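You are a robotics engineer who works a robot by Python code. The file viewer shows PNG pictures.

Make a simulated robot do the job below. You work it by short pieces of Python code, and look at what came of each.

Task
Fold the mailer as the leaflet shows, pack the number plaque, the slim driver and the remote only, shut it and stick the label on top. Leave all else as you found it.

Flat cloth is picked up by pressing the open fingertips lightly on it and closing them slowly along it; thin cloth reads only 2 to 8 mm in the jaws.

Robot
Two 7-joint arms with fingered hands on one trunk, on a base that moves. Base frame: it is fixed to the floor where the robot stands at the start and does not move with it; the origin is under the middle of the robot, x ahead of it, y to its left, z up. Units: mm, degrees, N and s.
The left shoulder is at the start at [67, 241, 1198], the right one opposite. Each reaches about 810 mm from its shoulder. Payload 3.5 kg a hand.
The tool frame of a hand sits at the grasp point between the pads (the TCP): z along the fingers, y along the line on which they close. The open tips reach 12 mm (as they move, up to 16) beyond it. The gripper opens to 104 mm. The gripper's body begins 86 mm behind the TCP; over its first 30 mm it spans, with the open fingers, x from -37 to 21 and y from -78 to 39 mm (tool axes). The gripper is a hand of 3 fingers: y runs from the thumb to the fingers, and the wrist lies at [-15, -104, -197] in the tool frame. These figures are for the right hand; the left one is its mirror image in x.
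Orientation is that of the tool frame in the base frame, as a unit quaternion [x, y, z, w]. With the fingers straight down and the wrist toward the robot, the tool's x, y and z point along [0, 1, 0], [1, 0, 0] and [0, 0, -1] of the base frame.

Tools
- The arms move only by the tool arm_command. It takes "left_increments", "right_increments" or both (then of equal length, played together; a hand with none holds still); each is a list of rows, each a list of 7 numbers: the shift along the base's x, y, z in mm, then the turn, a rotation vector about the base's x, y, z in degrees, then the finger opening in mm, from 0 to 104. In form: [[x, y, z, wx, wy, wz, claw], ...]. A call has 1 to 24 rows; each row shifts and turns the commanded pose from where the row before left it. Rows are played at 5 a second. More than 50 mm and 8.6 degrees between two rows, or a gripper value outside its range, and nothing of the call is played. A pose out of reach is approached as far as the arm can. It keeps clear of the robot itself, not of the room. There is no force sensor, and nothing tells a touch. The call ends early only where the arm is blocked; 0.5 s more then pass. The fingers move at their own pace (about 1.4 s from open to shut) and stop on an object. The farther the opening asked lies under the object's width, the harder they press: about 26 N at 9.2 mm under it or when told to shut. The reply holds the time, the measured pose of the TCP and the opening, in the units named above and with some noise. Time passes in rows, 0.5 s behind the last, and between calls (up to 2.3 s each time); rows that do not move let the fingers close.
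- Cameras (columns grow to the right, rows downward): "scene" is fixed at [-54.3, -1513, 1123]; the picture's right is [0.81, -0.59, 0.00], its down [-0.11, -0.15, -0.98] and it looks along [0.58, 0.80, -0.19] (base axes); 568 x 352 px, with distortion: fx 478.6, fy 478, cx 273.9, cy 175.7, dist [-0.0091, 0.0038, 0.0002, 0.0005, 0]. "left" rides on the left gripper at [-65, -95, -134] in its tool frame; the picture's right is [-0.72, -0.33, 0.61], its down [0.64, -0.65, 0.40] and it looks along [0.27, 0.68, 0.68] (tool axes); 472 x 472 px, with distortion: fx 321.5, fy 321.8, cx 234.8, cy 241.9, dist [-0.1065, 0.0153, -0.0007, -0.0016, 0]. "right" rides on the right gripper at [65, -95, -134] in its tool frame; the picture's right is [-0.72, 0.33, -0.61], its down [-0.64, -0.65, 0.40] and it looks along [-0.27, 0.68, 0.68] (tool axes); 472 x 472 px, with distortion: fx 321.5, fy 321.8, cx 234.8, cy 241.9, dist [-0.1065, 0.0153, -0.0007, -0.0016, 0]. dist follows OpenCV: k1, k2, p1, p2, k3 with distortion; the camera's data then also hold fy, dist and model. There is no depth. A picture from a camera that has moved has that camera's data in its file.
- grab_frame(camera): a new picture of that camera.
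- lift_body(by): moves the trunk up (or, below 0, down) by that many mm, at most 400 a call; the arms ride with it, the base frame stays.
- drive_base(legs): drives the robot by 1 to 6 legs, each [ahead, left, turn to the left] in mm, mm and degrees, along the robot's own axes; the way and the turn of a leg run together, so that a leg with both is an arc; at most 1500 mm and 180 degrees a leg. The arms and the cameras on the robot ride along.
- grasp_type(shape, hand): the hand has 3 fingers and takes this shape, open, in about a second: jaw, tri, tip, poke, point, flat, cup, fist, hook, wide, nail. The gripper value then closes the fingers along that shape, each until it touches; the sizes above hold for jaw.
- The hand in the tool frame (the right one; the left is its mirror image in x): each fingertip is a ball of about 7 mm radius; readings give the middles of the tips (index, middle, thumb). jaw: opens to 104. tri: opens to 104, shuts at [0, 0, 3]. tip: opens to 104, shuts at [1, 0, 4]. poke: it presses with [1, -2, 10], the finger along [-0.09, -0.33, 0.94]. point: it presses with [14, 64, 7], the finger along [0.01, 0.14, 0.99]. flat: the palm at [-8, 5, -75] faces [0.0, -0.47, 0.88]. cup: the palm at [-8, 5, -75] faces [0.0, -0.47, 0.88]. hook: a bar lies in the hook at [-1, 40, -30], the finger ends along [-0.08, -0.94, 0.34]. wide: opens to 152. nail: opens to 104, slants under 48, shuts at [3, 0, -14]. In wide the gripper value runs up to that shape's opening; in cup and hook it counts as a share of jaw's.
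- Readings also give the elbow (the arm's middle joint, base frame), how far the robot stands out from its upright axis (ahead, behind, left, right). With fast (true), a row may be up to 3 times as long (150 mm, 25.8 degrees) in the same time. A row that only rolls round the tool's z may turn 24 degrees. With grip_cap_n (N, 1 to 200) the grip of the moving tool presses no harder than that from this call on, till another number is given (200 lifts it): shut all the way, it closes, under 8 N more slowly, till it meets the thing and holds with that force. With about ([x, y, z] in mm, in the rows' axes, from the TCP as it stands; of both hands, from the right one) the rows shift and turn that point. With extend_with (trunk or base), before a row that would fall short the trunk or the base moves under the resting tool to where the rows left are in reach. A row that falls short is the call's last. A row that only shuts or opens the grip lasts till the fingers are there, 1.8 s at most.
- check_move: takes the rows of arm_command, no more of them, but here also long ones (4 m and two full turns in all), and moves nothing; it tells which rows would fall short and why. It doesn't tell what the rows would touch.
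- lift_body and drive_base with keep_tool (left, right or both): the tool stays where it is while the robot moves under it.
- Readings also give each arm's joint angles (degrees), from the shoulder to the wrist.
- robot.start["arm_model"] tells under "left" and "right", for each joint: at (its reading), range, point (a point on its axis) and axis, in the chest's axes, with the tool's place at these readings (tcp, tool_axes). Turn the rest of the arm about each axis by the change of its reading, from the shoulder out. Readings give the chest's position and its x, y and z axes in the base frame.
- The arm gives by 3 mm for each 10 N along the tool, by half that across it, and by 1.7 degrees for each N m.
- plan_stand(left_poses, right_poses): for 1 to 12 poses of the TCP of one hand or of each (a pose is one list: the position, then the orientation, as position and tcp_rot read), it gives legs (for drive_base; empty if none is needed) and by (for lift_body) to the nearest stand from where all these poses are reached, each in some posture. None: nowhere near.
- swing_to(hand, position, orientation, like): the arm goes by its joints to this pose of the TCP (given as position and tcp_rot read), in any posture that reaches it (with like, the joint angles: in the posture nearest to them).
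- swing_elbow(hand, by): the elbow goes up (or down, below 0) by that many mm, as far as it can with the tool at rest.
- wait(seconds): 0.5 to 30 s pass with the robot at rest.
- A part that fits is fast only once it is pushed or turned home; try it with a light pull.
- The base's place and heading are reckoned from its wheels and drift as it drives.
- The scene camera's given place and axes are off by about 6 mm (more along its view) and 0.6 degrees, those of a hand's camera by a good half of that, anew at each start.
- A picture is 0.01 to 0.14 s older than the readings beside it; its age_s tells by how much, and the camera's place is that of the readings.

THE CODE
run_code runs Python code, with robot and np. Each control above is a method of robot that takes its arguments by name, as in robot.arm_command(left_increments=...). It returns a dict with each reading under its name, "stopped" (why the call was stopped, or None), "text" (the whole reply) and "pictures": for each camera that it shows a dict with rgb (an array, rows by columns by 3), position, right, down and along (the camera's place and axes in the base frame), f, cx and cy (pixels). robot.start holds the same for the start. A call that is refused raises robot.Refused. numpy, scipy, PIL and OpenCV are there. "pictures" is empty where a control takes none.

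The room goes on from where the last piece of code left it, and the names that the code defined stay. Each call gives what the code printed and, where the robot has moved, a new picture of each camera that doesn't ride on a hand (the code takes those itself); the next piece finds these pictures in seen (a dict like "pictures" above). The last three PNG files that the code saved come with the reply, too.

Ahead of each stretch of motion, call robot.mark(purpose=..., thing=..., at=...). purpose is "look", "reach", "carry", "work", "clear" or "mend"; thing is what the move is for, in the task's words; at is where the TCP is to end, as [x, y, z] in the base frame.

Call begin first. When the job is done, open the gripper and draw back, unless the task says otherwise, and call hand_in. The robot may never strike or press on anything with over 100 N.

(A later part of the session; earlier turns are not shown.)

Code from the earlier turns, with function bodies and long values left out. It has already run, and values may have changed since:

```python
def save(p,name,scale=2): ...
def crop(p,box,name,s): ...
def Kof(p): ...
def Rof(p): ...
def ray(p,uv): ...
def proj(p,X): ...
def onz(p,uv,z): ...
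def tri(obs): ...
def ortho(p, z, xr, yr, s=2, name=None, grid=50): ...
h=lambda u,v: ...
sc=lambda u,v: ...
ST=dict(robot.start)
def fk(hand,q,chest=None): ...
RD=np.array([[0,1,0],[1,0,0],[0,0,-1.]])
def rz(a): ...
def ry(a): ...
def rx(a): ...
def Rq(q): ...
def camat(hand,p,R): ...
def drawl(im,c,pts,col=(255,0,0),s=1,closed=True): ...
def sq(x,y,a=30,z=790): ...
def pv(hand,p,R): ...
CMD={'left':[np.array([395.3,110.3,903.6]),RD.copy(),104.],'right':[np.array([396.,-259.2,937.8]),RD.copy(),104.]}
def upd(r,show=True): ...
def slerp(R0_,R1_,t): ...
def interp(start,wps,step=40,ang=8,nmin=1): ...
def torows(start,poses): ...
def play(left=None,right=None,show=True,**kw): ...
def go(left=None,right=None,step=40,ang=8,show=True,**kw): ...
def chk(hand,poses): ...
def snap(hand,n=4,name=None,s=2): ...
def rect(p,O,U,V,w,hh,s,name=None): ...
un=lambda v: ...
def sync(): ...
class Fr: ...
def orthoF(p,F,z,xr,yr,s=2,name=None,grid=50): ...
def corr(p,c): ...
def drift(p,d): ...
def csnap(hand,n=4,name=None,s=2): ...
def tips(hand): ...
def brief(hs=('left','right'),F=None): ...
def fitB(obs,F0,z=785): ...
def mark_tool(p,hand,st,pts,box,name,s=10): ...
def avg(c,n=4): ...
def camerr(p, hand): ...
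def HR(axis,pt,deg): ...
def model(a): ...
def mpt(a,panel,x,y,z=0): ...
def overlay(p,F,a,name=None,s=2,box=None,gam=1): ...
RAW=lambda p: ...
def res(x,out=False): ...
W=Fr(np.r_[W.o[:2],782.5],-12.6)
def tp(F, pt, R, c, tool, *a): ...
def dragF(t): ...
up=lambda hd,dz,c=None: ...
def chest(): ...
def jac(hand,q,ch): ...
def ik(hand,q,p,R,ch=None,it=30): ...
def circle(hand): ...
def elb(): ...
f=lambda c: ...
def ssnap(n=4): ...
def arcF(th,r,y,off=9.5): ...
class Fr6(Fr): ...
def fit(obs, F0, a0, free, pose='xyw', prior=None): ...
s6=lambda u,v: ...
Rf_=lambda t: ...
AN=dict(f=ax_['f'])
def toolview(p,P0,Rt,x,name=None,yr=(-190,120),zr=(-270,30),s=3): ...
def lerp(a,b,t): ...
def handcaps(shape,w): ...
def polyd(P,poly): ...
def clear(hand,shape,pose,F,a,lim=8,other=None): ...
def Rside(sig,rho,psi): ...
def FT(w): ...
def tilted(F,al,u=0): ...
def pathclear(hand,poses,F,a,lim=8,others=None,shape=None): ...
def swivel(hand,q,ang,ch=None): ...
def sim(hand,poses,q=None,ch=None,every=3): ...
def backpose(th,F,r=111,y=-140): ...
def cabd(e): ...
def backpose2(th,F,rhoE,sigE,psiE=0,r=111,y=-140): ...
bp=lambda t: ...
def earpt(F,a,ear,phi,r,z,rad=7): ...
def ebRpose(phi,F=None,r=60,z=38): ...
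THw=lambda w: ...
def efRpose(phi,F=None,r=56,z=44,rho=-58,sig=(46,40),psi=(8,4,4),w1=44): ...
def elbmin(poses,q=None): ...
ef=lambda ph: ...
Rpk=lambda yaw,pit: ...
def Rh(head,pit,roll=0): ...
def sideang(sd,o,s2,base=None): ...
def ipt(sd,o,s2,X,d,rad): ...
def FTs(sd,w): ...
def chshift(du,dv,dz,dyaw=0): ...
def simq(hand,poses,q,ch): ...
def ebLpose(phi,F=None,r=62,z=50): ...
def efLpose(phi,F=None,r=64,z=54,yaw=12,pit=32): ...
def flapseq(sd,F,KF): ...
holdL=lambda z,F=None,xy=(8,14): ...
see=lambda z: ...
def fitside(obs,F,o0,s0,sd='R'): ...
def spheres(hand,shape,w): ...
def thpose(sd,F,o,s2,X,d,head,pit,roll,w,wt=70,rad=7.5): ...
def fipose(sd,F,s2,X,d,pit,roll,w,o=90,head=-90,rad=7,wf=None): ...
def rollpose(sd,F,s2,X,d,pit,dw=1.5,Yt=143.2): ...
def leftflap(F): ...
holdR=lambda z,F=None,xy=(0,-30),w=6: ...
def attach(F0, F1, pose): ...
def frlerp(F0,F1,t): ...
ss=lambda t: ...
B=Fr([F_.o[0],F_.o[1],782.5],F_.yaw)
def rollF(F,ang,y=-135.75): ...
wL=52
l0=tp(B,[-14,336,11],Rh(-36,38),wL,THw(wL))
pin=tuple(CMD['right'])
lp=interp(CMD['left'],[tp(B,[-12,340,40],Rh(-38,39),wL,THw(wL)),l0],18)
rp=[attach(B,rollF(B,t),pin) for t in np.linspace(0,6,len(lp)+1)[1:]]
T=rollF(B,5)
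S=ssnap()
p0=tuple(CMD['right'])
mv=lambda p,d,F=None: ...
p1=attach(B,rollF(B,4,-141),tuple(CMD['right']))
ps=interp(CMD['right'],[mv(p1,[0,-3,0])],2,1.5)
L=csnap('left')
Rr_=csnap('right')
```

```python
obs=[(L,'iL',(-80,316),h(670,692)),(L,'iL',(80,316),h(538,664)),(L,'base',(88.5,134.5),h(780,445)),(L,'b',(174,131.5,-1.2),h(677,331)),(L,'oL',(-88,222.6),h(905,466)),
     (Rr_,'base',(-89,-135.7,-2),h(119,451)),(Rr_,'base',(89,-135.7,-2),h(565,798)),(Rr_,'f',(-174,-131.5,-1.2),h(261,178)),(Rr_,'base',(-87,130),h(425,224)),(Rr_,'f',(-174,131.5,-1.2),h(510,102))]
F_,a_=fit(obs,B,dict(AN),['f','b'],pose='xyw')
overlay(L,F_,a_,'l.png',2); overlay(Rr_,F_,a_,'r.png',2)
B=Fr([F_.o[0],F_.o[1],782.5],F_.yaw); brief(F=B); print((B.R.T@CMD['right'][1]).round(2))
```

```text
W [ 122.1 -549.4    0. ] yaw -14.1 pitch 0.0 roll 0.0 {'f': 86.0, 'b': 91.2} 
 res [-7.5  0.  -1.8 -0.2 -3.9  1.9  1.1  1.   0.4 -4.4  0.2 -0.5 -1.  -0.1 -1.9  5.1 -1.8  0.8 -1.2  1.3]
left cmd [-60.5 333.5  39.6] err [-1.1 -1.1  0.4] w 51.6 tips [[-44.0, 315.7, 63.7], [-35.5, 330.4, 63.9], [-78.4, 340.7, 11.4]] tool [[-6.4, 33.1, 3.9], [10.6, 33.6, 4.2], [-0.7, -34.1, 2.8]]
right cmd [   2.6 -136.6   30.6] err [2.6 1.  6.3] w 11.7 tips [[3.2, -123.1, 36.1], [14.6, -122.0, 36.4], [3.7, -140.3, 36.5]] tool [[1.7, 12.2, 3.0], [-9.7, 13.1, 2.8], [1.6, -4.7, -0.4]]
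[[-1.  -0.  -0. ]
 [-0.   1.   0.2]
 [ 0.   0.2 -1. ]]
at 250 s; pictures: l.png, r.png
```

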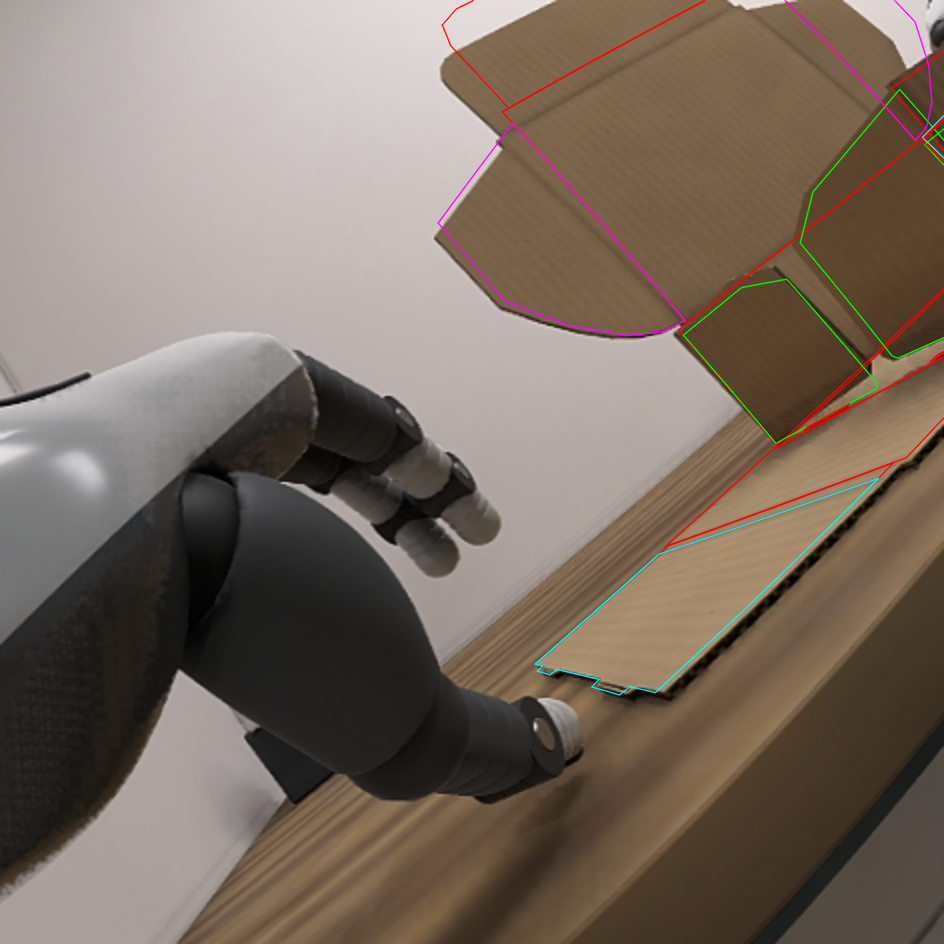

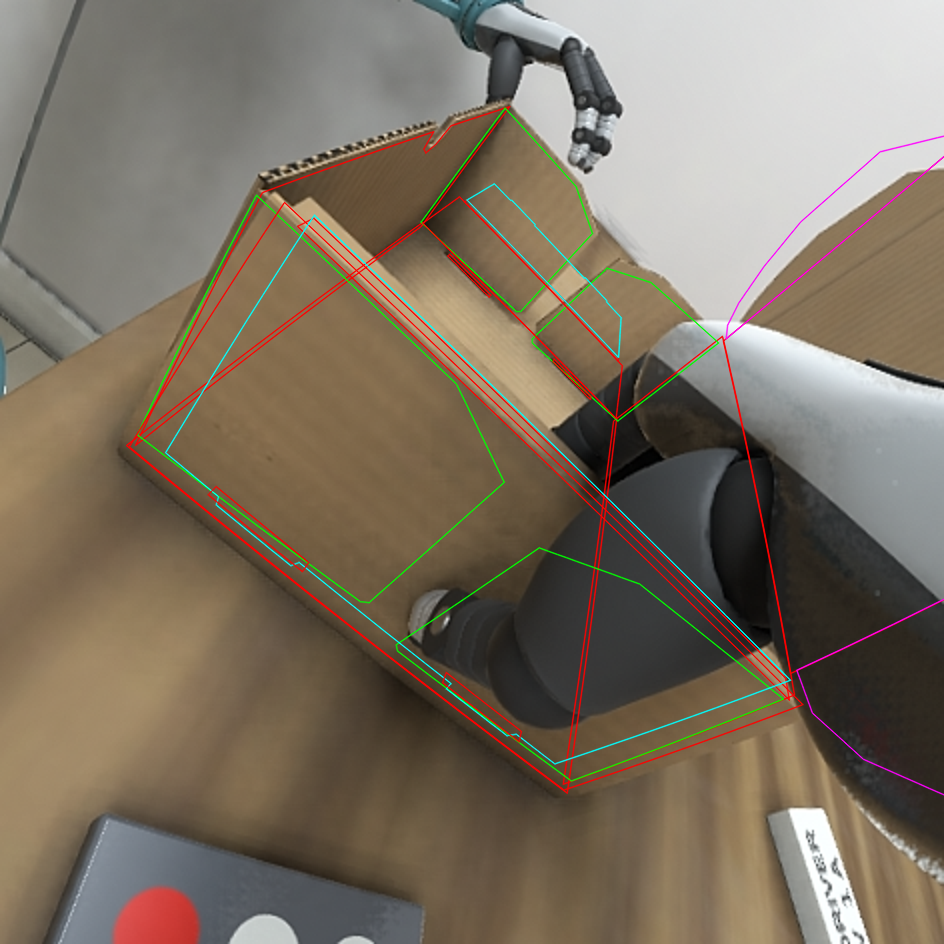

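```python
g0=tp(B,[4,-131,40],Rh(90,86),22,[0,0,0]); g1=tp(B,[4,-131,46],Rh(90,90),40,[0,0,0])
robot.mark(purpose='mend',thing='mailer right wall (grip it higher)',at=list(map(float,B.p(np.array([4,-131,76.])))))
r=play(right=[mv(CMD['right'],[0,1,5]),g0,g1],show=False); brief(F=B)
Rr_=csnap('right'); overlay(Rr_,B,AN,'r.png',2); L=csnap('left'); S=ssnap(); crop(S,(150,130,300,240),'s.png',5)
```

```text
left cmd [-60.5 333.5  39.6] err [ 0.2 -1.9 -0.1] w 51.6 tips [[-42.7, 314.8, 63.2], [-34.1, 329.5, 63.4], [-77.1, 339.9, 10.9]] tool [[-6.4, 33.1, 3.9], [10.6, 33.6, 4.2], [-0.7, -34.1, 2.8]]
right cmd [   4. -131.   46.] err [ 0.3 -1.5  0.4] w 25.1 tips [[3.0, -113.0, 42.2], [15.8, -113.6, 43.4], [3.1, -147.6, 45.7]] tool [[1.5, 19.5, 4.2], [-11.3, 19.0, 3.0], [1.1, -15.1, 0.7]]
at 251 s; pictures: scene, r.png, s.png
```

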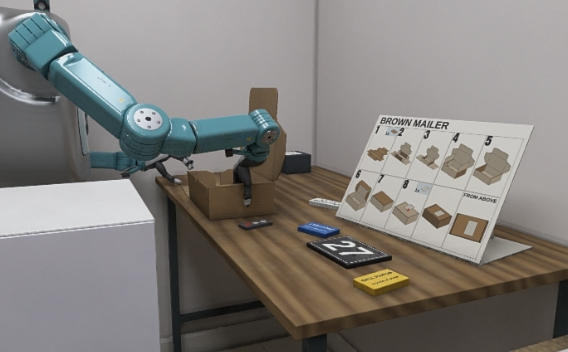

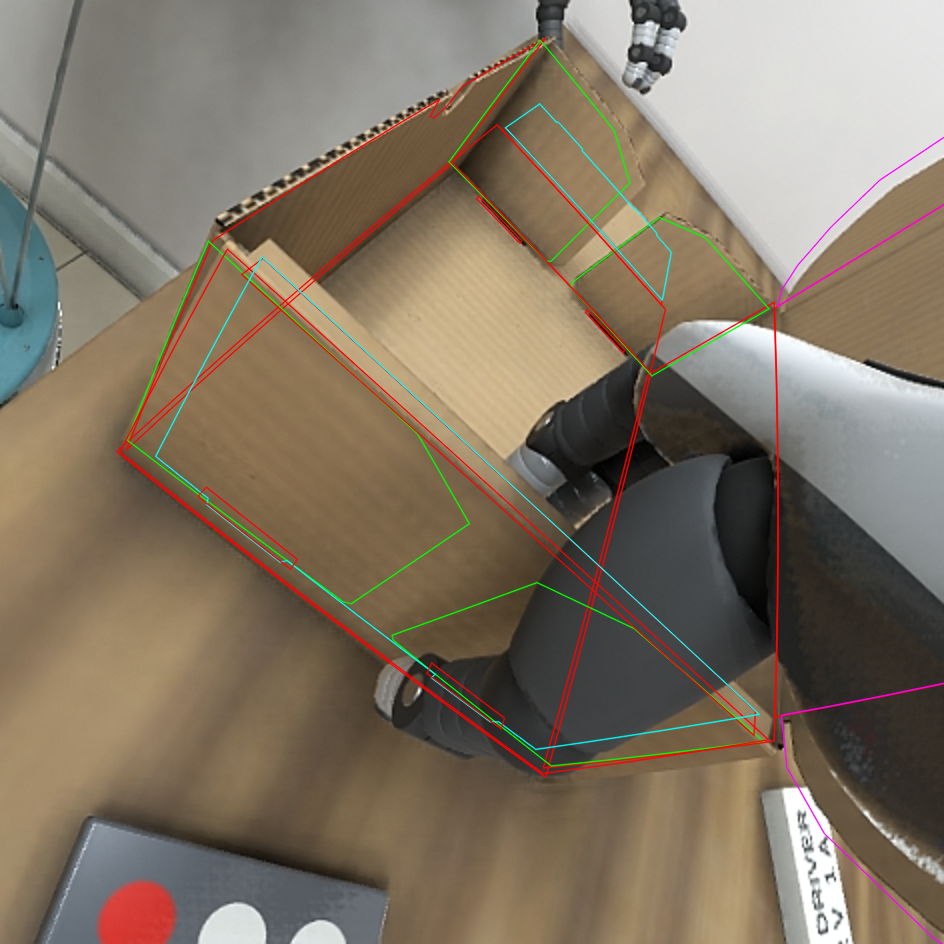

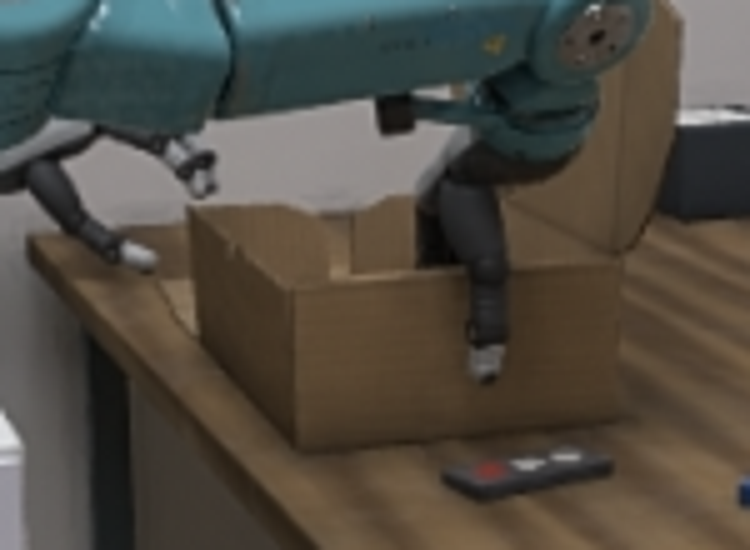

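```python
obs=[(Rr_,'base',(-89,-135.7,-2),h(119,452)),(Rr_,'base',(-87,130),h(454,168)),(Rr_,'sfL',(-63.5,127.4),h(484,199)),(Rr_,'sfL',(-28.5,127.4),h(524,243)),(Rr_,'sbL',(28.5,127.4),h(591,314)),(Rr_,'base',((-89,-135.7,-2),(89,-135.7,-2)),h(350,637)),(Rr_,'base',(89,-135.7,-2),h(548,779))]
F_,a_=fit(obs,B,dict(AN),[],pose='xyw'); B=Fr([F_.o[0],F_.o[1],782.5],F_.yaw)
g2=tp(B,[8,-131,78],Rh(90,90),22,[0,0,0]); g3=(g2[0],g2[1],0)
l0=tp(B,[-14,338,11],Rh(-32,38),wL,THw(wL))
lp=interp(CMD['left'],[mv(l0,[-25,3,5]),l0],20)
r=play(left=lp,right=interp(CMD['right'],[g2],12),show=False)
r=play(right=[g3],show=False); brief(F=B)
pd=mv(g3,[0,0,-6.5])
rp=[mv(g3,[0,0,-3.5]),pd]+[attach(B,rollF(B,t),pd) for t in (1.5,3,4.5,6,7.5)]
r=play(right=rp,show=False); elb(); brief(F=B)
T=rollF(B,5)
L=csnap('left'); Rr_=csnap('right'); overlay(L,T,AN,'l.png',2); overlay(Rr_,T,AN,'r.png',2)
```

```text
W [ 124.3 -547.6    0. ] yaw -14.5 pitch 0.0 roll 0.0 {} 
 res [ 0.3  0.5  0.3  0.1 -0.8  0.4  0.3  0.5 -0.7 -0.6  0.9 -1.8  0.2]
left cmd [  1.7 328.2  39.6] err [ 0.2 -0.5  0.6] w 51.6 tips [[18.4, 309.8, 64.0], [27.8, 323.9, 64.2], [-14.2, 336.9, 11.5]] tool [[-6.4, 33.1, 3.9], [10.6, 33.6, 4.2], [-0.7, -34.1, 2.8]]
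right cmd [   8. -131.   78.] err [ 1.2  0.3 -0.9] w 3.2 tips [[2.4, -124.0, 72.6], [21.3, -122.7, 74.6], [9.0, -142.1, 73.4]] tool [[6.9, 6.6, 4.5], [-12.0, 8.0, 2.5], [0.2, -11.4, 3.7]]
elbows W [-307.1 -120.9  138.8] [-142.2 -830.3  253.6]
left cmd [  1.7 328.2  39.6] err [-0.4 -0.3  0.8] w 51.6 tips [[17.8, 310.0, 64.2], [27.3, 324.2, 64.4], [-14.8, 337.2, 11.7]] tool [[-6.4, 33.1, 3.9], [10.6, 33.6, 4.2], [-0.7, -34.1, 2.8]]
right cmd [   8.  -140.7   71.5] err [-0.6  0.6  5.6] w 3.3 tips [[0.6, -132.9, 73.5], [18.8, -131.9, 75.1], [7.6, -150.3, 73.4]] tool [[6.9, 6.6, 4.5], [-11.3, 7.9, 3.1], [-0.2, -10.6, 2.3]]
at 257 s; pictures: scene, l.png, r.png
```

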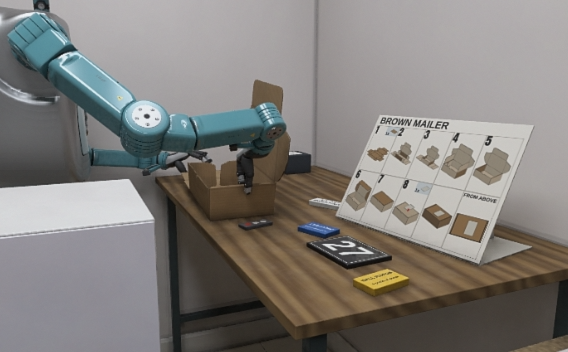

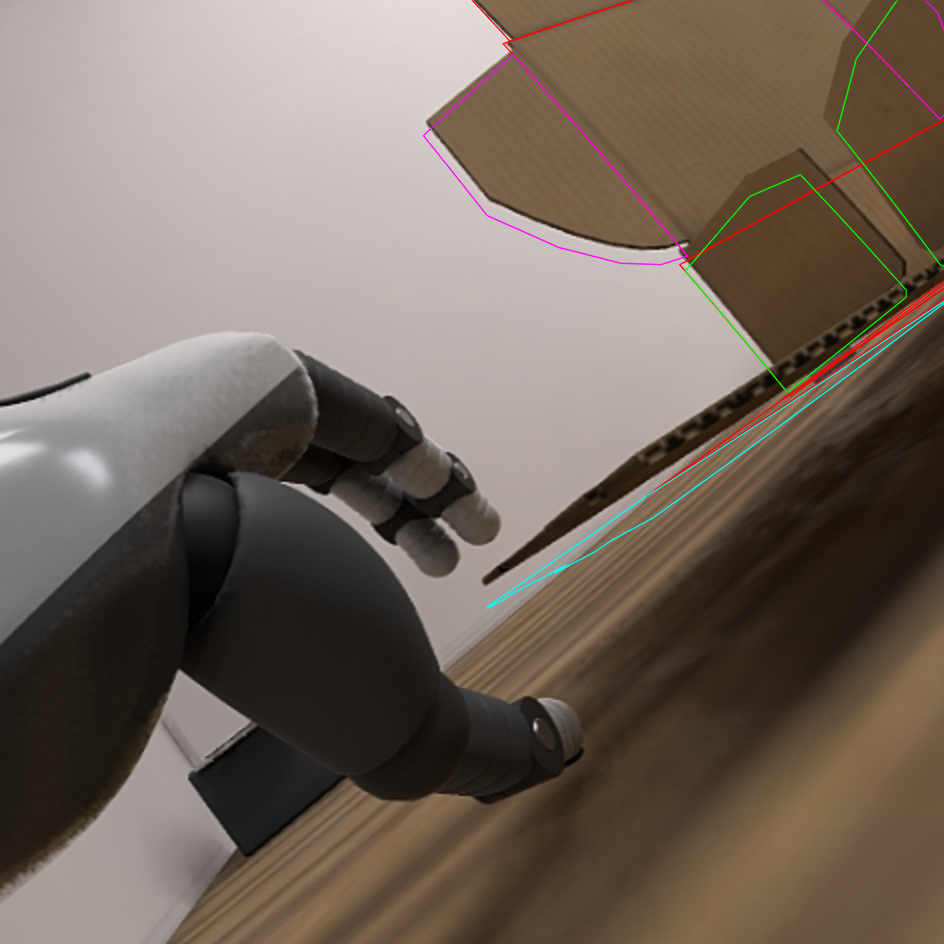

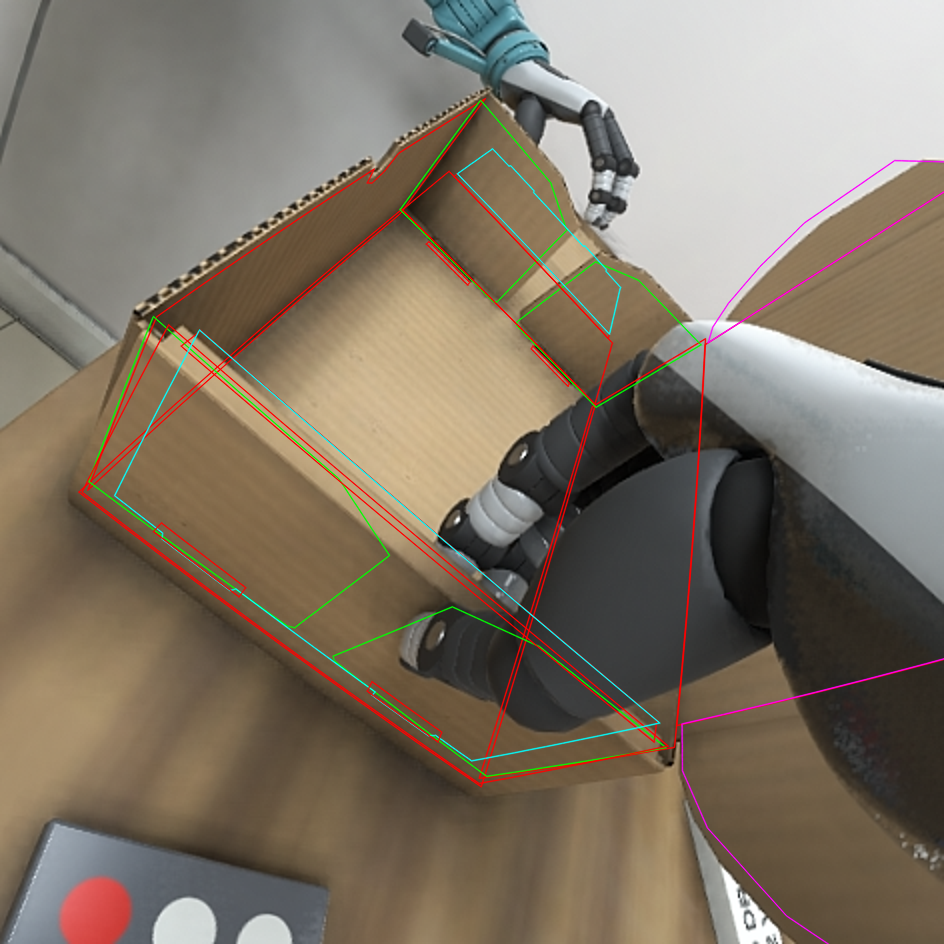

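```python
l1=tp(B,[26,293,9.5],Rh(-36,38),wL,THw(wL))
lp=interp(CMD['left'],[l1],16); n=len(lp)
rp=[attach(B,rollF(B,t),pd) for t in np.linspace(7.5,5.5,n)]+[attach(B,rollF(B,t),pd) for t in (4,2.5,1,0)]+[mv(g3,[0,0,-1])]
robot.mark(purpose='reach',thing='mailer left side flap',at=list(map(float,l1[0])))
r=play(left=lp,right=rp,show=False)
rp=[(g3[0],g3[1],30),(g3[0],g3[1],30)]+interp((g3[0],g3[1],30),[mv((g3[0],g3[1],30),[0,2,34]),tp(B,[2,-75,100],rz(62)@RD,18,[0,0,11]),holdR(40,B,(0,-32),6)],35)
pathclear('right',rp[2:],B,AN,5)
robot.mark(purpose='reach',thing='mailer floor (to hold it)',at=list(map(float,holdR(-7,B)[0])))
r=play(right=rp,show=False); elb(); brief(F=B)
a=sideang('L',8,4)
L=csnap('left'); Rr_=csnap('right'); overlay(L,B,a,'l.png',2); overlay(Rr_,B,a,'r.png',2)
```

```text
elbows W [-262.  -142.1  141.9] [-180.8 -800.9  199.1]
left cmd [ 41.  282.1  38.1] err [-1.4 -1.1  0.5] w 52.3 tips [[54.9, 262.1, 62.4], [65.3, 275.6, 62.6], [24.1, 291.3, 9.9]] tool [[-6.4, 33.1, 3.9], [10.6, 33.6, 4.2], [-0.7, -34.1, 2.8]]
right cmd [  0. -32.  51.] err [-0.2 -0.9 -0.9] w 9.1 tips [[0.8, -23.9, 46.7], [15.8, -33.1, 46.5], [-5.8, -38.4, 48.3]] tool [[5.7, 7.0, 3.4], [-11.4, 11.2, 3.6], [0.1, -7.9, 1.8]]
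at 261 s; pictures: scene, l.png, r.png
```

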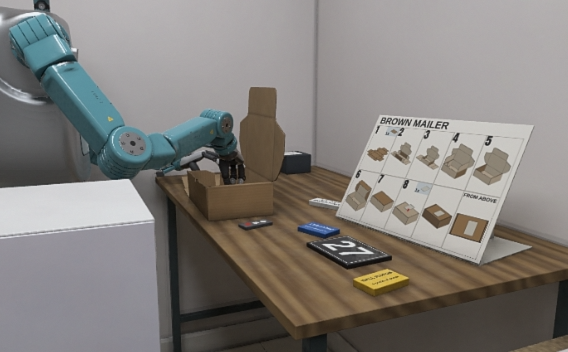

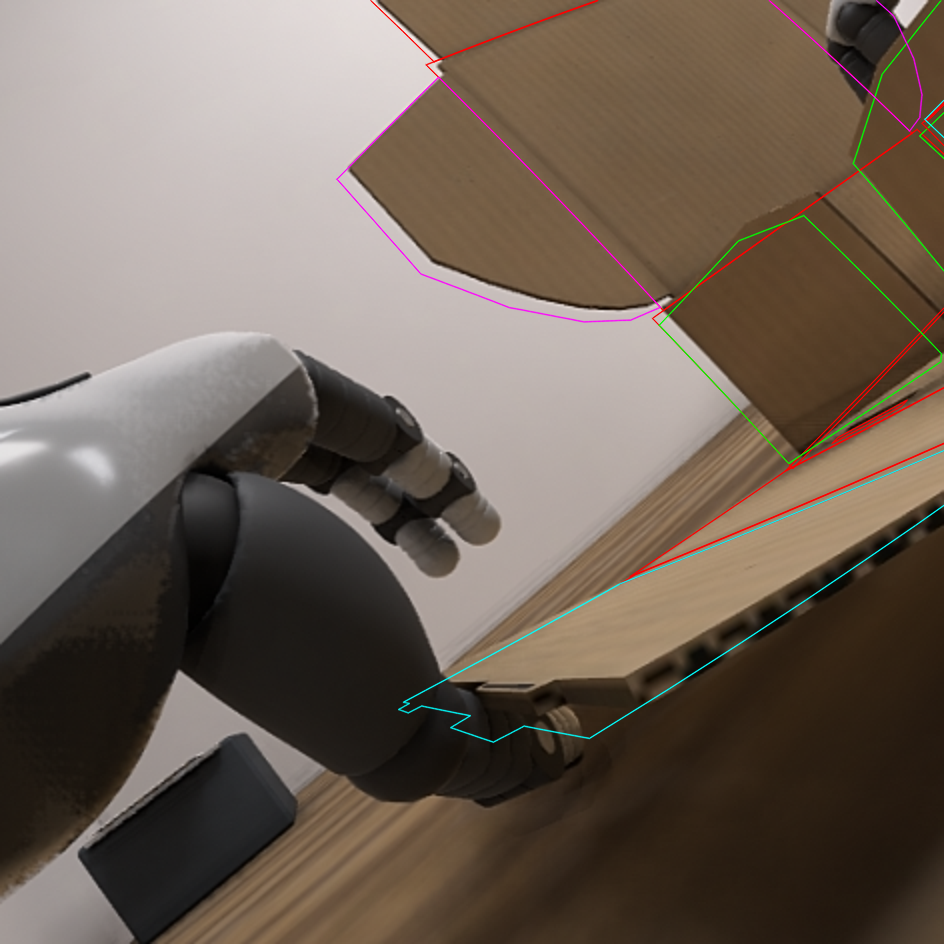

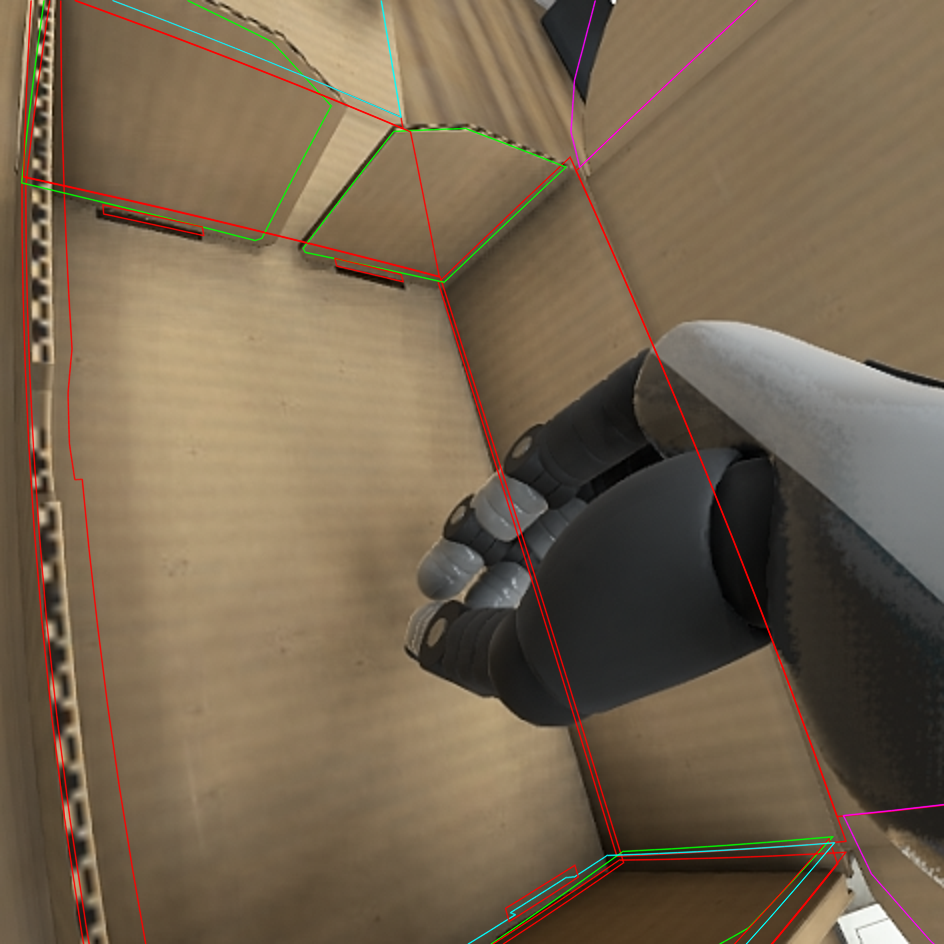

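```python
obs=[(Rr_,'sfL',(-63.5,127.4),h(97,213)),(Rr_,'sfL',(-28.5,127.4),h(202,235)),(Rr_,'sbL',(28.5,127.4),h(337,269)),(Rr_,'sbL',(63.5,127.4),h(404,284)),(Rr_,'base',((87.3,-120),(87.3,120)),h(590,800)),(Rr_,'base',((87.3,-120),(87.3,120)),h(470,385)),(Rr_,'base',(87.3,-126),h(612,864)),
     (L,'base',(88.5,134.5),h(799,455)),(Rr_,'f',(-174,-11.5,0),h(60,502)),(Rr_,'b',(176,126),h(585,176))]
F_,a_=fit(obs,B,dict(AN),['f','b'],pose='xyw'); B=Fr([F_.o[0],F_.o[1],782.5],F_.yaw); AN.update(f=a_['f'],b=a_['b'],lid=-1)
KL=[(11,9,23,66,-38,37,0),(16,15,20,64,-41,36,1),(22,23,15,62,-45,34,3),(28,31,10,61,-50,33,6),(35,40,4,60,-55,32,10),(42,50,-2,59,-60,32,14),(50,60,-8,58,-65,33,20),(58,60,-13,57,-70,36,26),(66,60,-18,55,-75,40,33),(74,60,-22,53,-79,44,39),(82,60,-26,50,-83,49,46),(90,60,-29,44,-87,54,53)]
P1=[(thpose('L',B,*k,wL,wL,7),sideang('L',k[0],k[1])) for k in KL]
P2=[(fipose('L',B,*k),sideang('L',90,k[0])) for k in [(66,25,74,62,55,wL),(72,24,70,70,55,wL),(78,23,68,78,53,wL),(84,22,67,86,49,wL),(89,20,66,93,43,wL),(91,18,66,97,35,58),(92,16,66,98,27,66),(93,14,66,98,19,74),(93,12,66,97,11,80),(94,10,66,94,4,80),(95,9,66,87,0,80),(97,8,66,79,0,80)]]
o=('right','jaw',holdR(0,B,(0,-32)))
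for p,a in P1+P2:
    T=model(a)['iL'][0]; loc=lambda v:((B.inv(p[0]+p[1]@v)-T[:3,3])@T[:3,:3]-[0,230,0]).round()
    print([round(a[k]) for k in('oL','s1L')],round(p[2]),'th',loc(THw(p[2])),'fing',loc(FTs('L',p[2])),clear('left','jaw',p,B,a,3,o))
ps=interp(CMD['left'],[p for p,a in P1+P2],32,8.5); print(len(ps)); e,E,Q=simq('left',ps,ST['left_joint angles'],chest()); print(e[:,1].round(),E.max())
```

```text
W [ 120.5 -552.3    0. ] yaw -15.4 pitch 0.0 roll 0.0 {'f': 87.4, 'b': 84.2} 
 res [ 0.6  1.7 -1.2  2.  -1.3  0.8 -1.1  1.6 -0.9  0.6 -0.7 -0.3 -1.9  3.1 -0.  -0.7 -1.   2.3]
[11, 4] 52 th [ 23.  66. -10.] fing [57. 62. 48.] {'th1-iL': -10, 'th2-iL': -8}
[16, 8] 52 th [20. 64. -9.] fing [52. 72. 49.] {'th1-iL': -7, 'th2-iL': -4}
[22, 12] 52 th [ 15.  62. -10.] fing [46. 85. 45.] {'th2-iL': -1, 'th1-iL': 1}
[28, 16] 52 th [ 10.  61. -10.] fing [41. 97. 38.] {'th2-iL': -1}
[35, 20] 52 th [  4.  60. -10.] fing [ 36. 108.  25.] {'th2-iL': -1}
[42, 25] 52 th [ -2.  59. -10.] fing [ 31. 114.   9.] {'th2-iL': -1}
[50, 30] 52 th [ -8.  58. -10.] fing [ 29. 114.  -8.] {'th2-iL': -1}
[58, 30] 52 th [-13.  57. -10.] fing [ 29. 109. -12.] {'th2-iL': -1}
[66, 30] 52 th [-18.  55.  -9.] fing [ 28. 103. -14.] {'th2-iL': -1}
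[74, 30] 52 th [-22.  53.  -9.] fing [ 28.  97. -16.] {'th2-iL': -1}
[82, 30] 52 th [-26.  50.  -9.] fing [ 28.  90. -15.] {'th2-iL': -1}
[90, 30] 52 th [-29.  44. -10.] fing [ 28.  80. -14.] {'th2-iL': -1}
[90, 33] 52 th [-31.  38.  -7.] fing [25. 74. -9.] {'th2-iL': -3, 'mid2-iL': 0, 'ix2-iL': 1}
[90, 36] 52 th [-32.  34.  -9.] fing [24. 70. -9.] {'th2-iL': -1, 'mid2-iL': 0, 'ix2-iL': 1}
[90, 39] 52 th [-32.  30. -10.] fing [23. 68. -9.] {'th2-iL': 0, 'ix2-iL': 1, 'mid2-iL': 1}
[90, 42] 52 th [-30.  25. -11.] fing [ 22.  67. -10.] {'ix2-iL': 0, 'mid2-iL': 1, 'th2-iL': 1}
[90, 44] 52 th [-28.  19. -13.] fing [20. 66. -9.] {'ix2-iL': 0, 'mid2-iL': 1}
[90, 46] 58 th [-26.   8. -16.] fing [ 18.  66. -10.] {'ix2-iL': 0, 'mid2-iL': 1}
[90, 46] 66 th [-23.  -5. -17.] fing [ 16.  66. -10.] {'ix2-iL': 0, 'mid2-iL': 1}
[90, 46] 74 th [-17. -17. -17.] fing [14. 66. -9.] {'ix2-iL': 0, 'mid2-iL': 1}
[90, 46] 80 th [ -9. -27. -16.] fing [12. 66. -9.] {'ix2-iL': 0, 'mid2-iL': 1}
[90, 47] 80 th [  1. -29. -10.] fing [10. 66. -9.] {'ix2-iL': 1, 'mid2-iL': 1}
[90, 48] 80 th [  6. -28.   3.] fing [ 9. 66. -9.] {'ix2-iL': 1, 'mid2-iL': 1}
[90, 48] 80 th [  5. -25.  19.] fing [  8.  66. -10.] {'ix2-iL': 1, 'mid2-iL': 1}
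27
[-130. -123. -120. -115. -114. -114. -114. -106. -101. -105. -118. -133. -139. -146. -155. -160. -165. -169. -174. -174. -176. -173. -172. -174. -177. -173.
 -165.] 0.04331788701551886
at 261 s; pictures: none, as the robot has not moved
```

```python
robot.mark(purpose='work',thing='mailer left side wall',at=list(map(float,P1[-1][0][0])))
rp=interp(CMD['right'],[holdR(6,B,(0,-32))+(20,),holdR(-8,B,(0,-32))+(7,)])
lp=[tuple(CMD['left'])]*len(rp)+interp(CMD['left'],[p for p,a in P1[:5]],32,8.5)
r=play(left=lp,right=rp,show=False); elb(); brief(F=B)
if r['stopped'] is None and W.inv(ST['left_elbow'])[1]<-100:
    r=play(left=interp(CMD['left'],[p for p,a in P1[5:]],32,8.5),show=False); elb(); brief(F=B); a=sideang('L',90,60)
else: a=sideang('L',35,40)
L=csnap('left'); Rr_=csnap('right'); overlay(L,B,a,'l.png',2); overlay(Rr_,B,a,'r.png',2)
```

```text
elbows W [-249.3 -111.1  154.3] [-192.3 -793.6  194.4]
left cmd [ 17.6 225.3 141.1] err [ 0.5 -1.9 -0.8] w 52.8 tips [[29.6, 205.8, 166.8], [42.8, 216.3, 164.7], [4.6, 231.4, 109.7]] tool [[-6.4, 33.1, 3.9], [10.6, 33.6, 4.2], [-0.6, -34.1, 4.1]]
right cmd [  0. -32.   3.] err [ 0.3 -0.8  9.6] w 5.9 tips [[3.0, -21.2, 8.5], [15.3, -33.4, 8.5], [-8.1, -41.8, 9.2]] tool [[6.3, 10.2, 4.1], [-11.0, 10.3, 4.0], [-0.5, -12.2, 3.5]]
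elbows W [-157.5 -122.2  192. ] [-196.8 -796.5  191.1]
left cmd [ -1.1  83.5 136.9] err [ 2.4  4.8 11.2] w 52.8 tips [[19.4, 69.5, 157.5], [36.5, 71.6, 155.7], [-18.1, 114.6, 129.8]] tool [[-5.9, 26.9, 3.3], [6.6, 39.0, 4.0], [14.1, -34.7, -0.2]]
right cmd [  0. -32.   3.] err [ 1.  -0.5  9.1] w 4.7 tips [[2.4, -23.1, 7.7], [16.1, -33.1, 8.2], [-3.5, -37.2, 9.8]] tool [[5.8, 7.6, 4.4], [-11.0, 10.3, 4.0], [-0.2, -6.5, 2.3]]
at 266 s; pictures: scene, l.png, r.png
```

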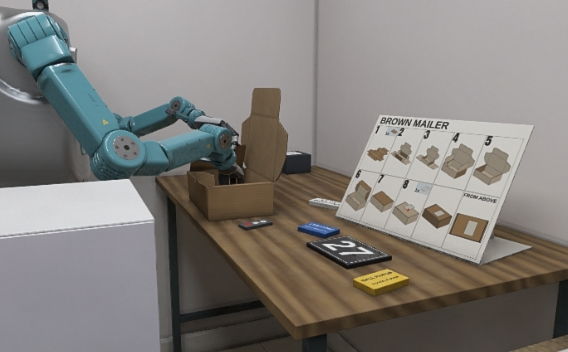

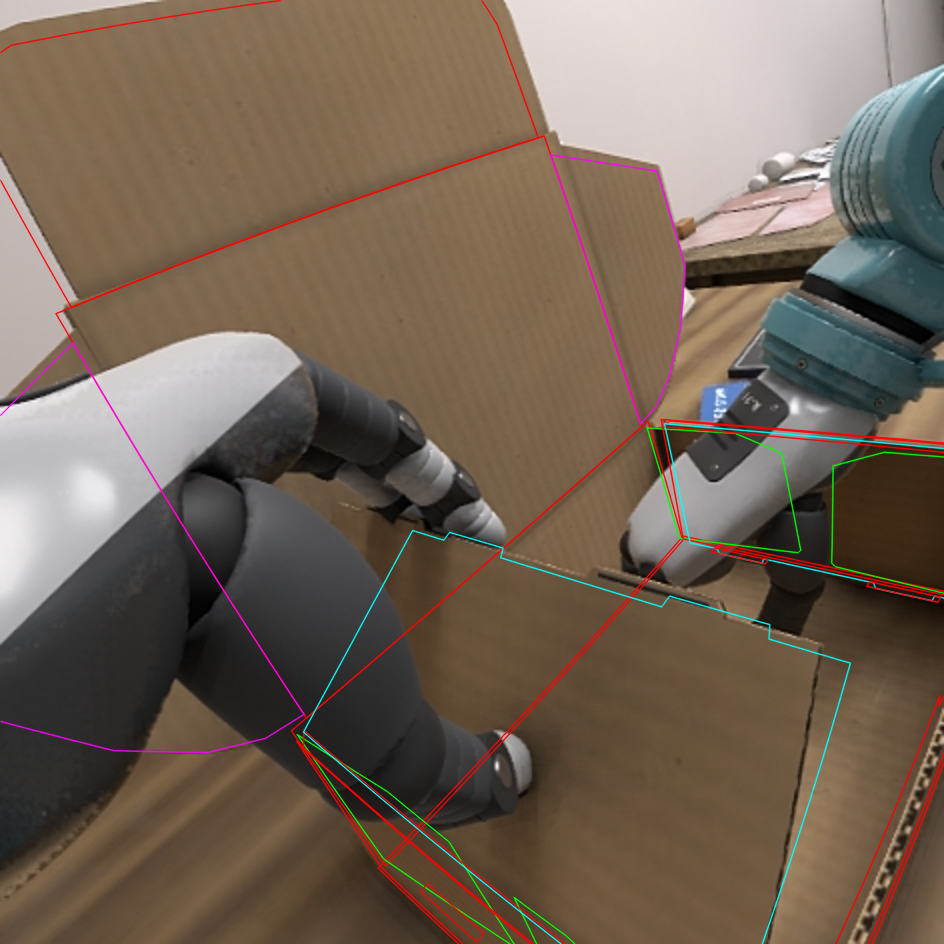

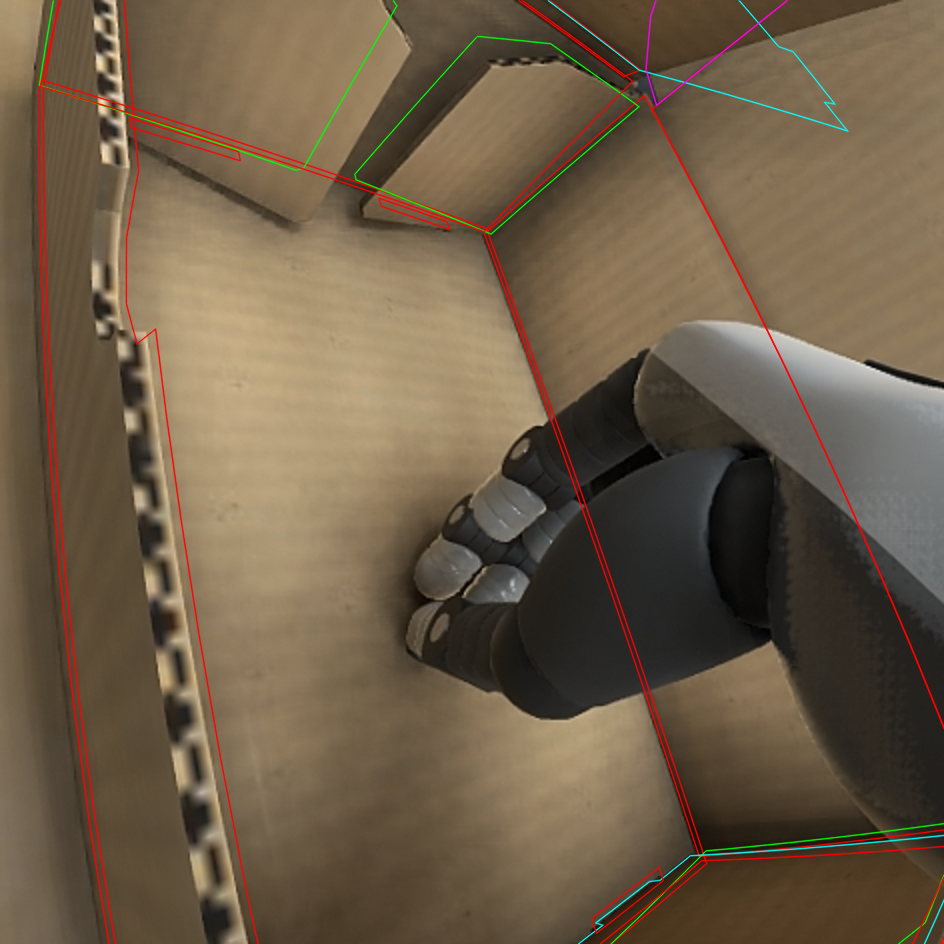

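```python
obs=[(L,'iL',(-80,316,-2.5),h(822,647)),(L,'iL',(-60,320,-2.5),h(722,601)),(L,'iL',(-28.5,320,-2.5),h(592,570)),(L,'iL',((-80,316,-2.5),(-83,230,-2.5)),h(773,935)),(L,'iL',((-80,316,-2.5),(80,316,-2.5)),h(345,505))]
v=fitside(obs,B,100,30,'L'); a=sideang('L',*v)
F_,a_=fit([(Rr_,'efL',(-91,212),h(303,224)),(Rr_,'efL',(-156,212),h(412,45)),(Rr_,'ebL',(91,212),h(364,215)),(Rr_,'ebL',(156,212),h(492,66)),(Rr_,'f',(-174,-11.5,0),h(146,330)),(Rr_,'base',(87.3,130),h(484,232)),(Rr_,'base',(87.3,-126),h(700,858))],B,a,['efL','ebL','f','b'],pose='xyw')
T=model(a)['iL'][0]; print((B.inv(tips('left'))-T[:3,3])@T[:3,:3]-[0,230,0])
overlay(L,F_,a_,'l.png',2); overlay(Rr_,F_,a_,'r.png',2); S=ssnap(); overlay(S,F_,a_,'s.png',6,box=(160,100,300,230))
```

```text
[89.4 43.5] [-3.8  0.3  0.  -0.2  4.  -1.5 -9.2  0.8]
W [ 120.1 -554.5    0. ] yaw -16.5 pitch 0.0 roll 0.0 {'efL': 110.2, 'ebL': 102.6, 'f': 87.1, 'b': 85.2} 
 res [ 0.4 -2.9 -3.6  2.6  0.2 -2.5 -0.3  2.3 -0.2  0.3  4.2  5.3 -2.  -2. ]
[[ 19.4  89.8   1.8]
 [ 36.5  87.    1.5]
 [-18.1  38.8 -12.5]]
at 266 s; pictures: l.png, r.png, s.png
```

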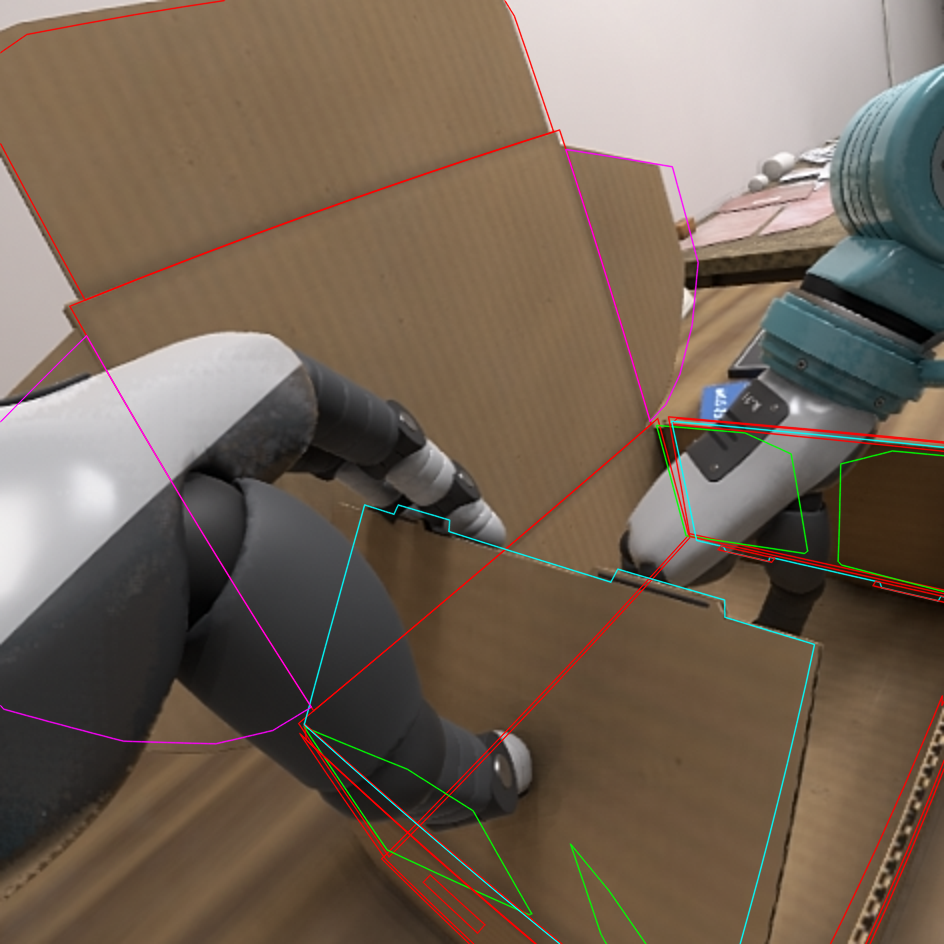

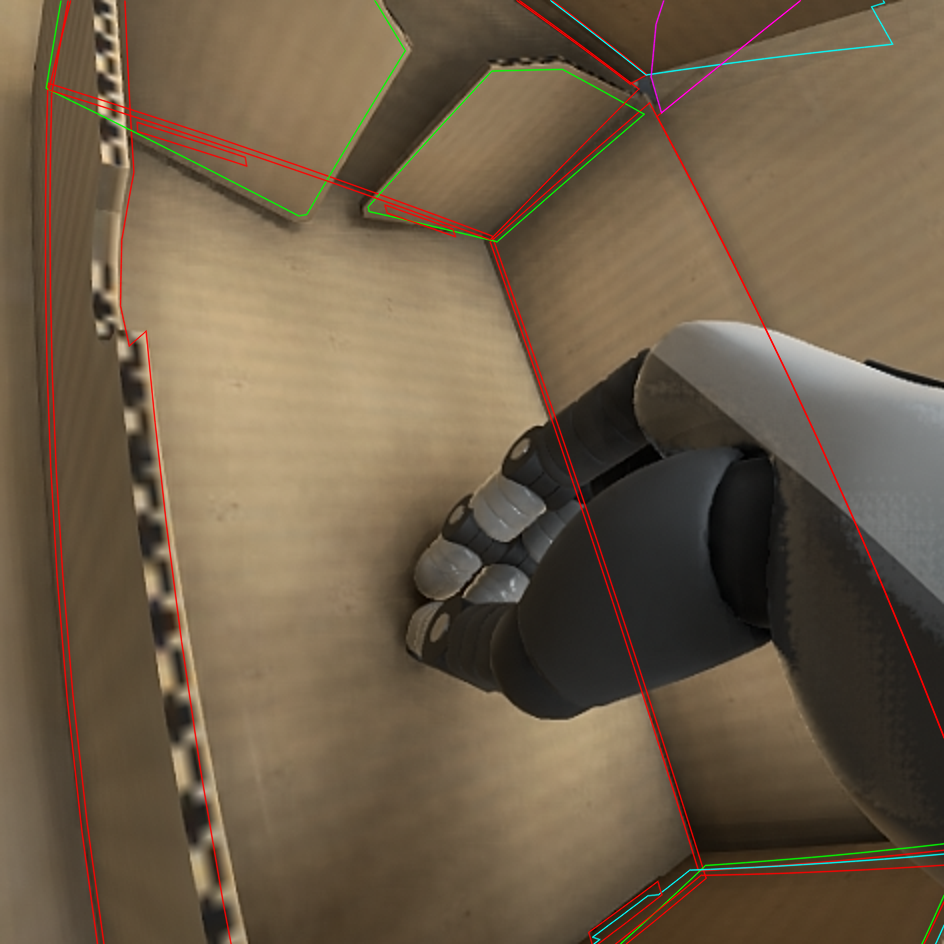

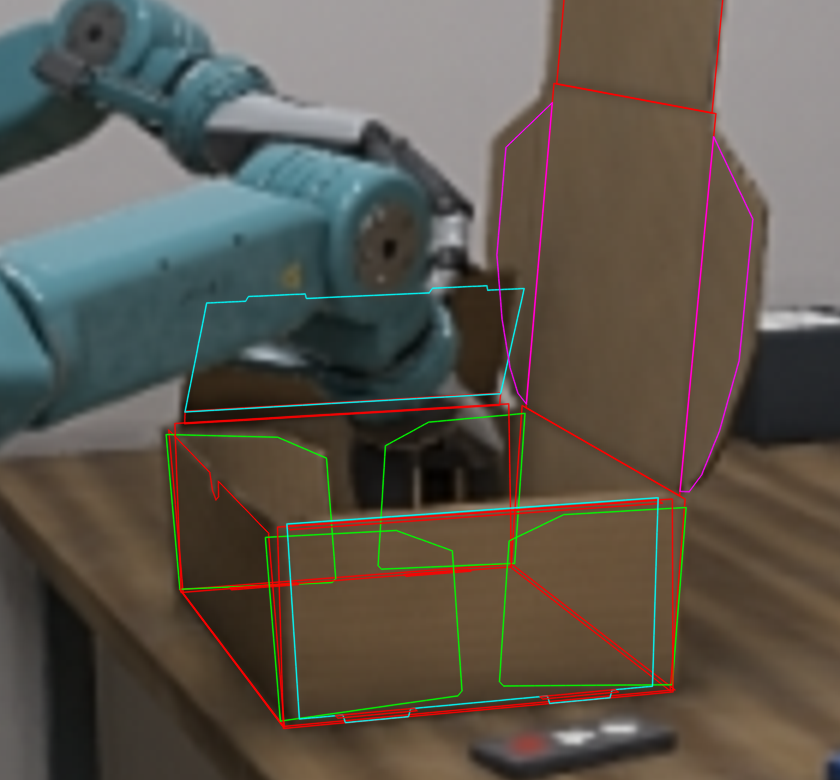

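```python
B=Fr([lerp(B.o,F_.o,.6)[0],lerp(B.o,F_.o,.6)[1],782.5],-16.0)
def hR(sd,s2,roll,tilt):
    s=1 if sd=='L' else -1
    return Rh(-90*s,s2,-s*roll)@rx(-tilt)
def hth(sd,F,s2,X,d,roll,tilt,w,o=90): return tp(F,ipt(sd,o,s2,X,d,7),hR(sd,s2+o-90,roll,tilt),w,THw(w))
def hfi(sd,F,s2,X,d,roll,tilt,w,o=90): return tp(F,ipt(sd,o,s2,X,d,7),hR(sd,s2+o-90,roll,tilt),w,FTs(sd,w))
m1=tp(B,ipt('L',90,42,-22,62,7),B.R.T@CMD['left'][1],wL,THw(wL))
M=[(m1,42),(hth('L',B,42,-22,62,52,13,wL),42)]+[(hth('L',B,s2,-23,d,ro,14,wL),s2) for s2,d,ro in ((52,60,58),(62,59,65),(72,58,72))]
o=('right','jaw',CMD['right'])
for p,s2 in M:
    a=sideang('L',90,s2); T=model(a)['iL'][0]; loc=lambda v:((B.inv(p[0]+p[1]@v)-T[:3,3])@T[:3,:3]-[0,230,0]).round()
    print(s2,B.inv(p[0]).round(),'th',loc(THw(p[2])),'fing',loc(FTs('L',p[2])),clear('left','jaw',p,B,a,3,o))
ps=interp(CMD['left'],[p for p,a in M],14,8.5); sim('left',ps,every=3)
robot.mark(purpose='mend',thing='mailer left inner panel',at=list(map(float,M[1][0][0])))
r=play(left=interp(CMD['left'],[M[0][0],M[1][0]],14,8.5),show=False); elb(); brief(F=B)
a=sideang('L',90,42)
L=csnap('left'); Rr_=csnap('right'); overlay(L,B,a,'l.png',2); overlay(Rr_,B,a,'r.png',2)
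```

```text
42 [  6.  83. 160.] th [-22.  62. -10.] fing [35. 97. -4.] {'mid2-iL': -4, 'th2-iL': -1}
42 [  4.  91. 167.] th [-22.  62. -10.] fing [ 31. 100. -24.] {'th2-iL': -1}
52 [  4.  82. 156.] th [-23.  60. -10.] fing [ 34.  92. -25.] {'th2-iL': -1}
62 [  6.  76. 144.] th [-23.  59. -10.] fing [ 37.  84. -25.] {'th2-iL': -1}
72 [  8.  71. 132.] th [-23.  58. -10.] fing [ 40.  76. -25.] {'th2-iL': -1}
l 2 e0.0 q [ 35  16 -35  96  58 -42   6] sw 31 elb [-174 -125  184] wr [  48 -281  253]
l 5 e0.0 q [ 29  17 -35  97  62 -29   0] sw 30 elb [-201 -121  170] wr [  28 -276  218]
l 8 e0.0 q [ 27   7 -32 102  25 -50  20] sw 17 elb [-204 -175  159] wr [  11 -325  255]
l 10 e0.0 q [ 28   0 -34 102   8 -61  26] sw 13 elb [-201 -209  160] wr [   2 -366  272]
elbows W [-199.5 -120.1  170.9] [-190.7 -797.2  189.5]
left cmd [  3.6  91.  167.3] err [2.5 0.2 0.6] w 54.4 tips [[28.2, 76.6, 188.8], [38.7, 86.0, 177.9], [-23.7, 96.6, 143.9]] tool [[-6.3, 32.9, 4.4], [11.5, 32.2, 4.5], [-1.4, -38.5, 3.4]]
right cmd [  0.5 -30.7   3. ] err [3.5 2.3 8.2] w 7.0 tips [[7.7, -16.8, 7.2], [19.0, -28.3, 7.4], [-2.0, -36.5, 7.9]] tool [[5.5, 10.8, 4.1], [-10.6, 10.5, 3.9], [-1.3, -10.0, 3.2]]
at 268 s; pictures: scene, l.png, r.png
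```

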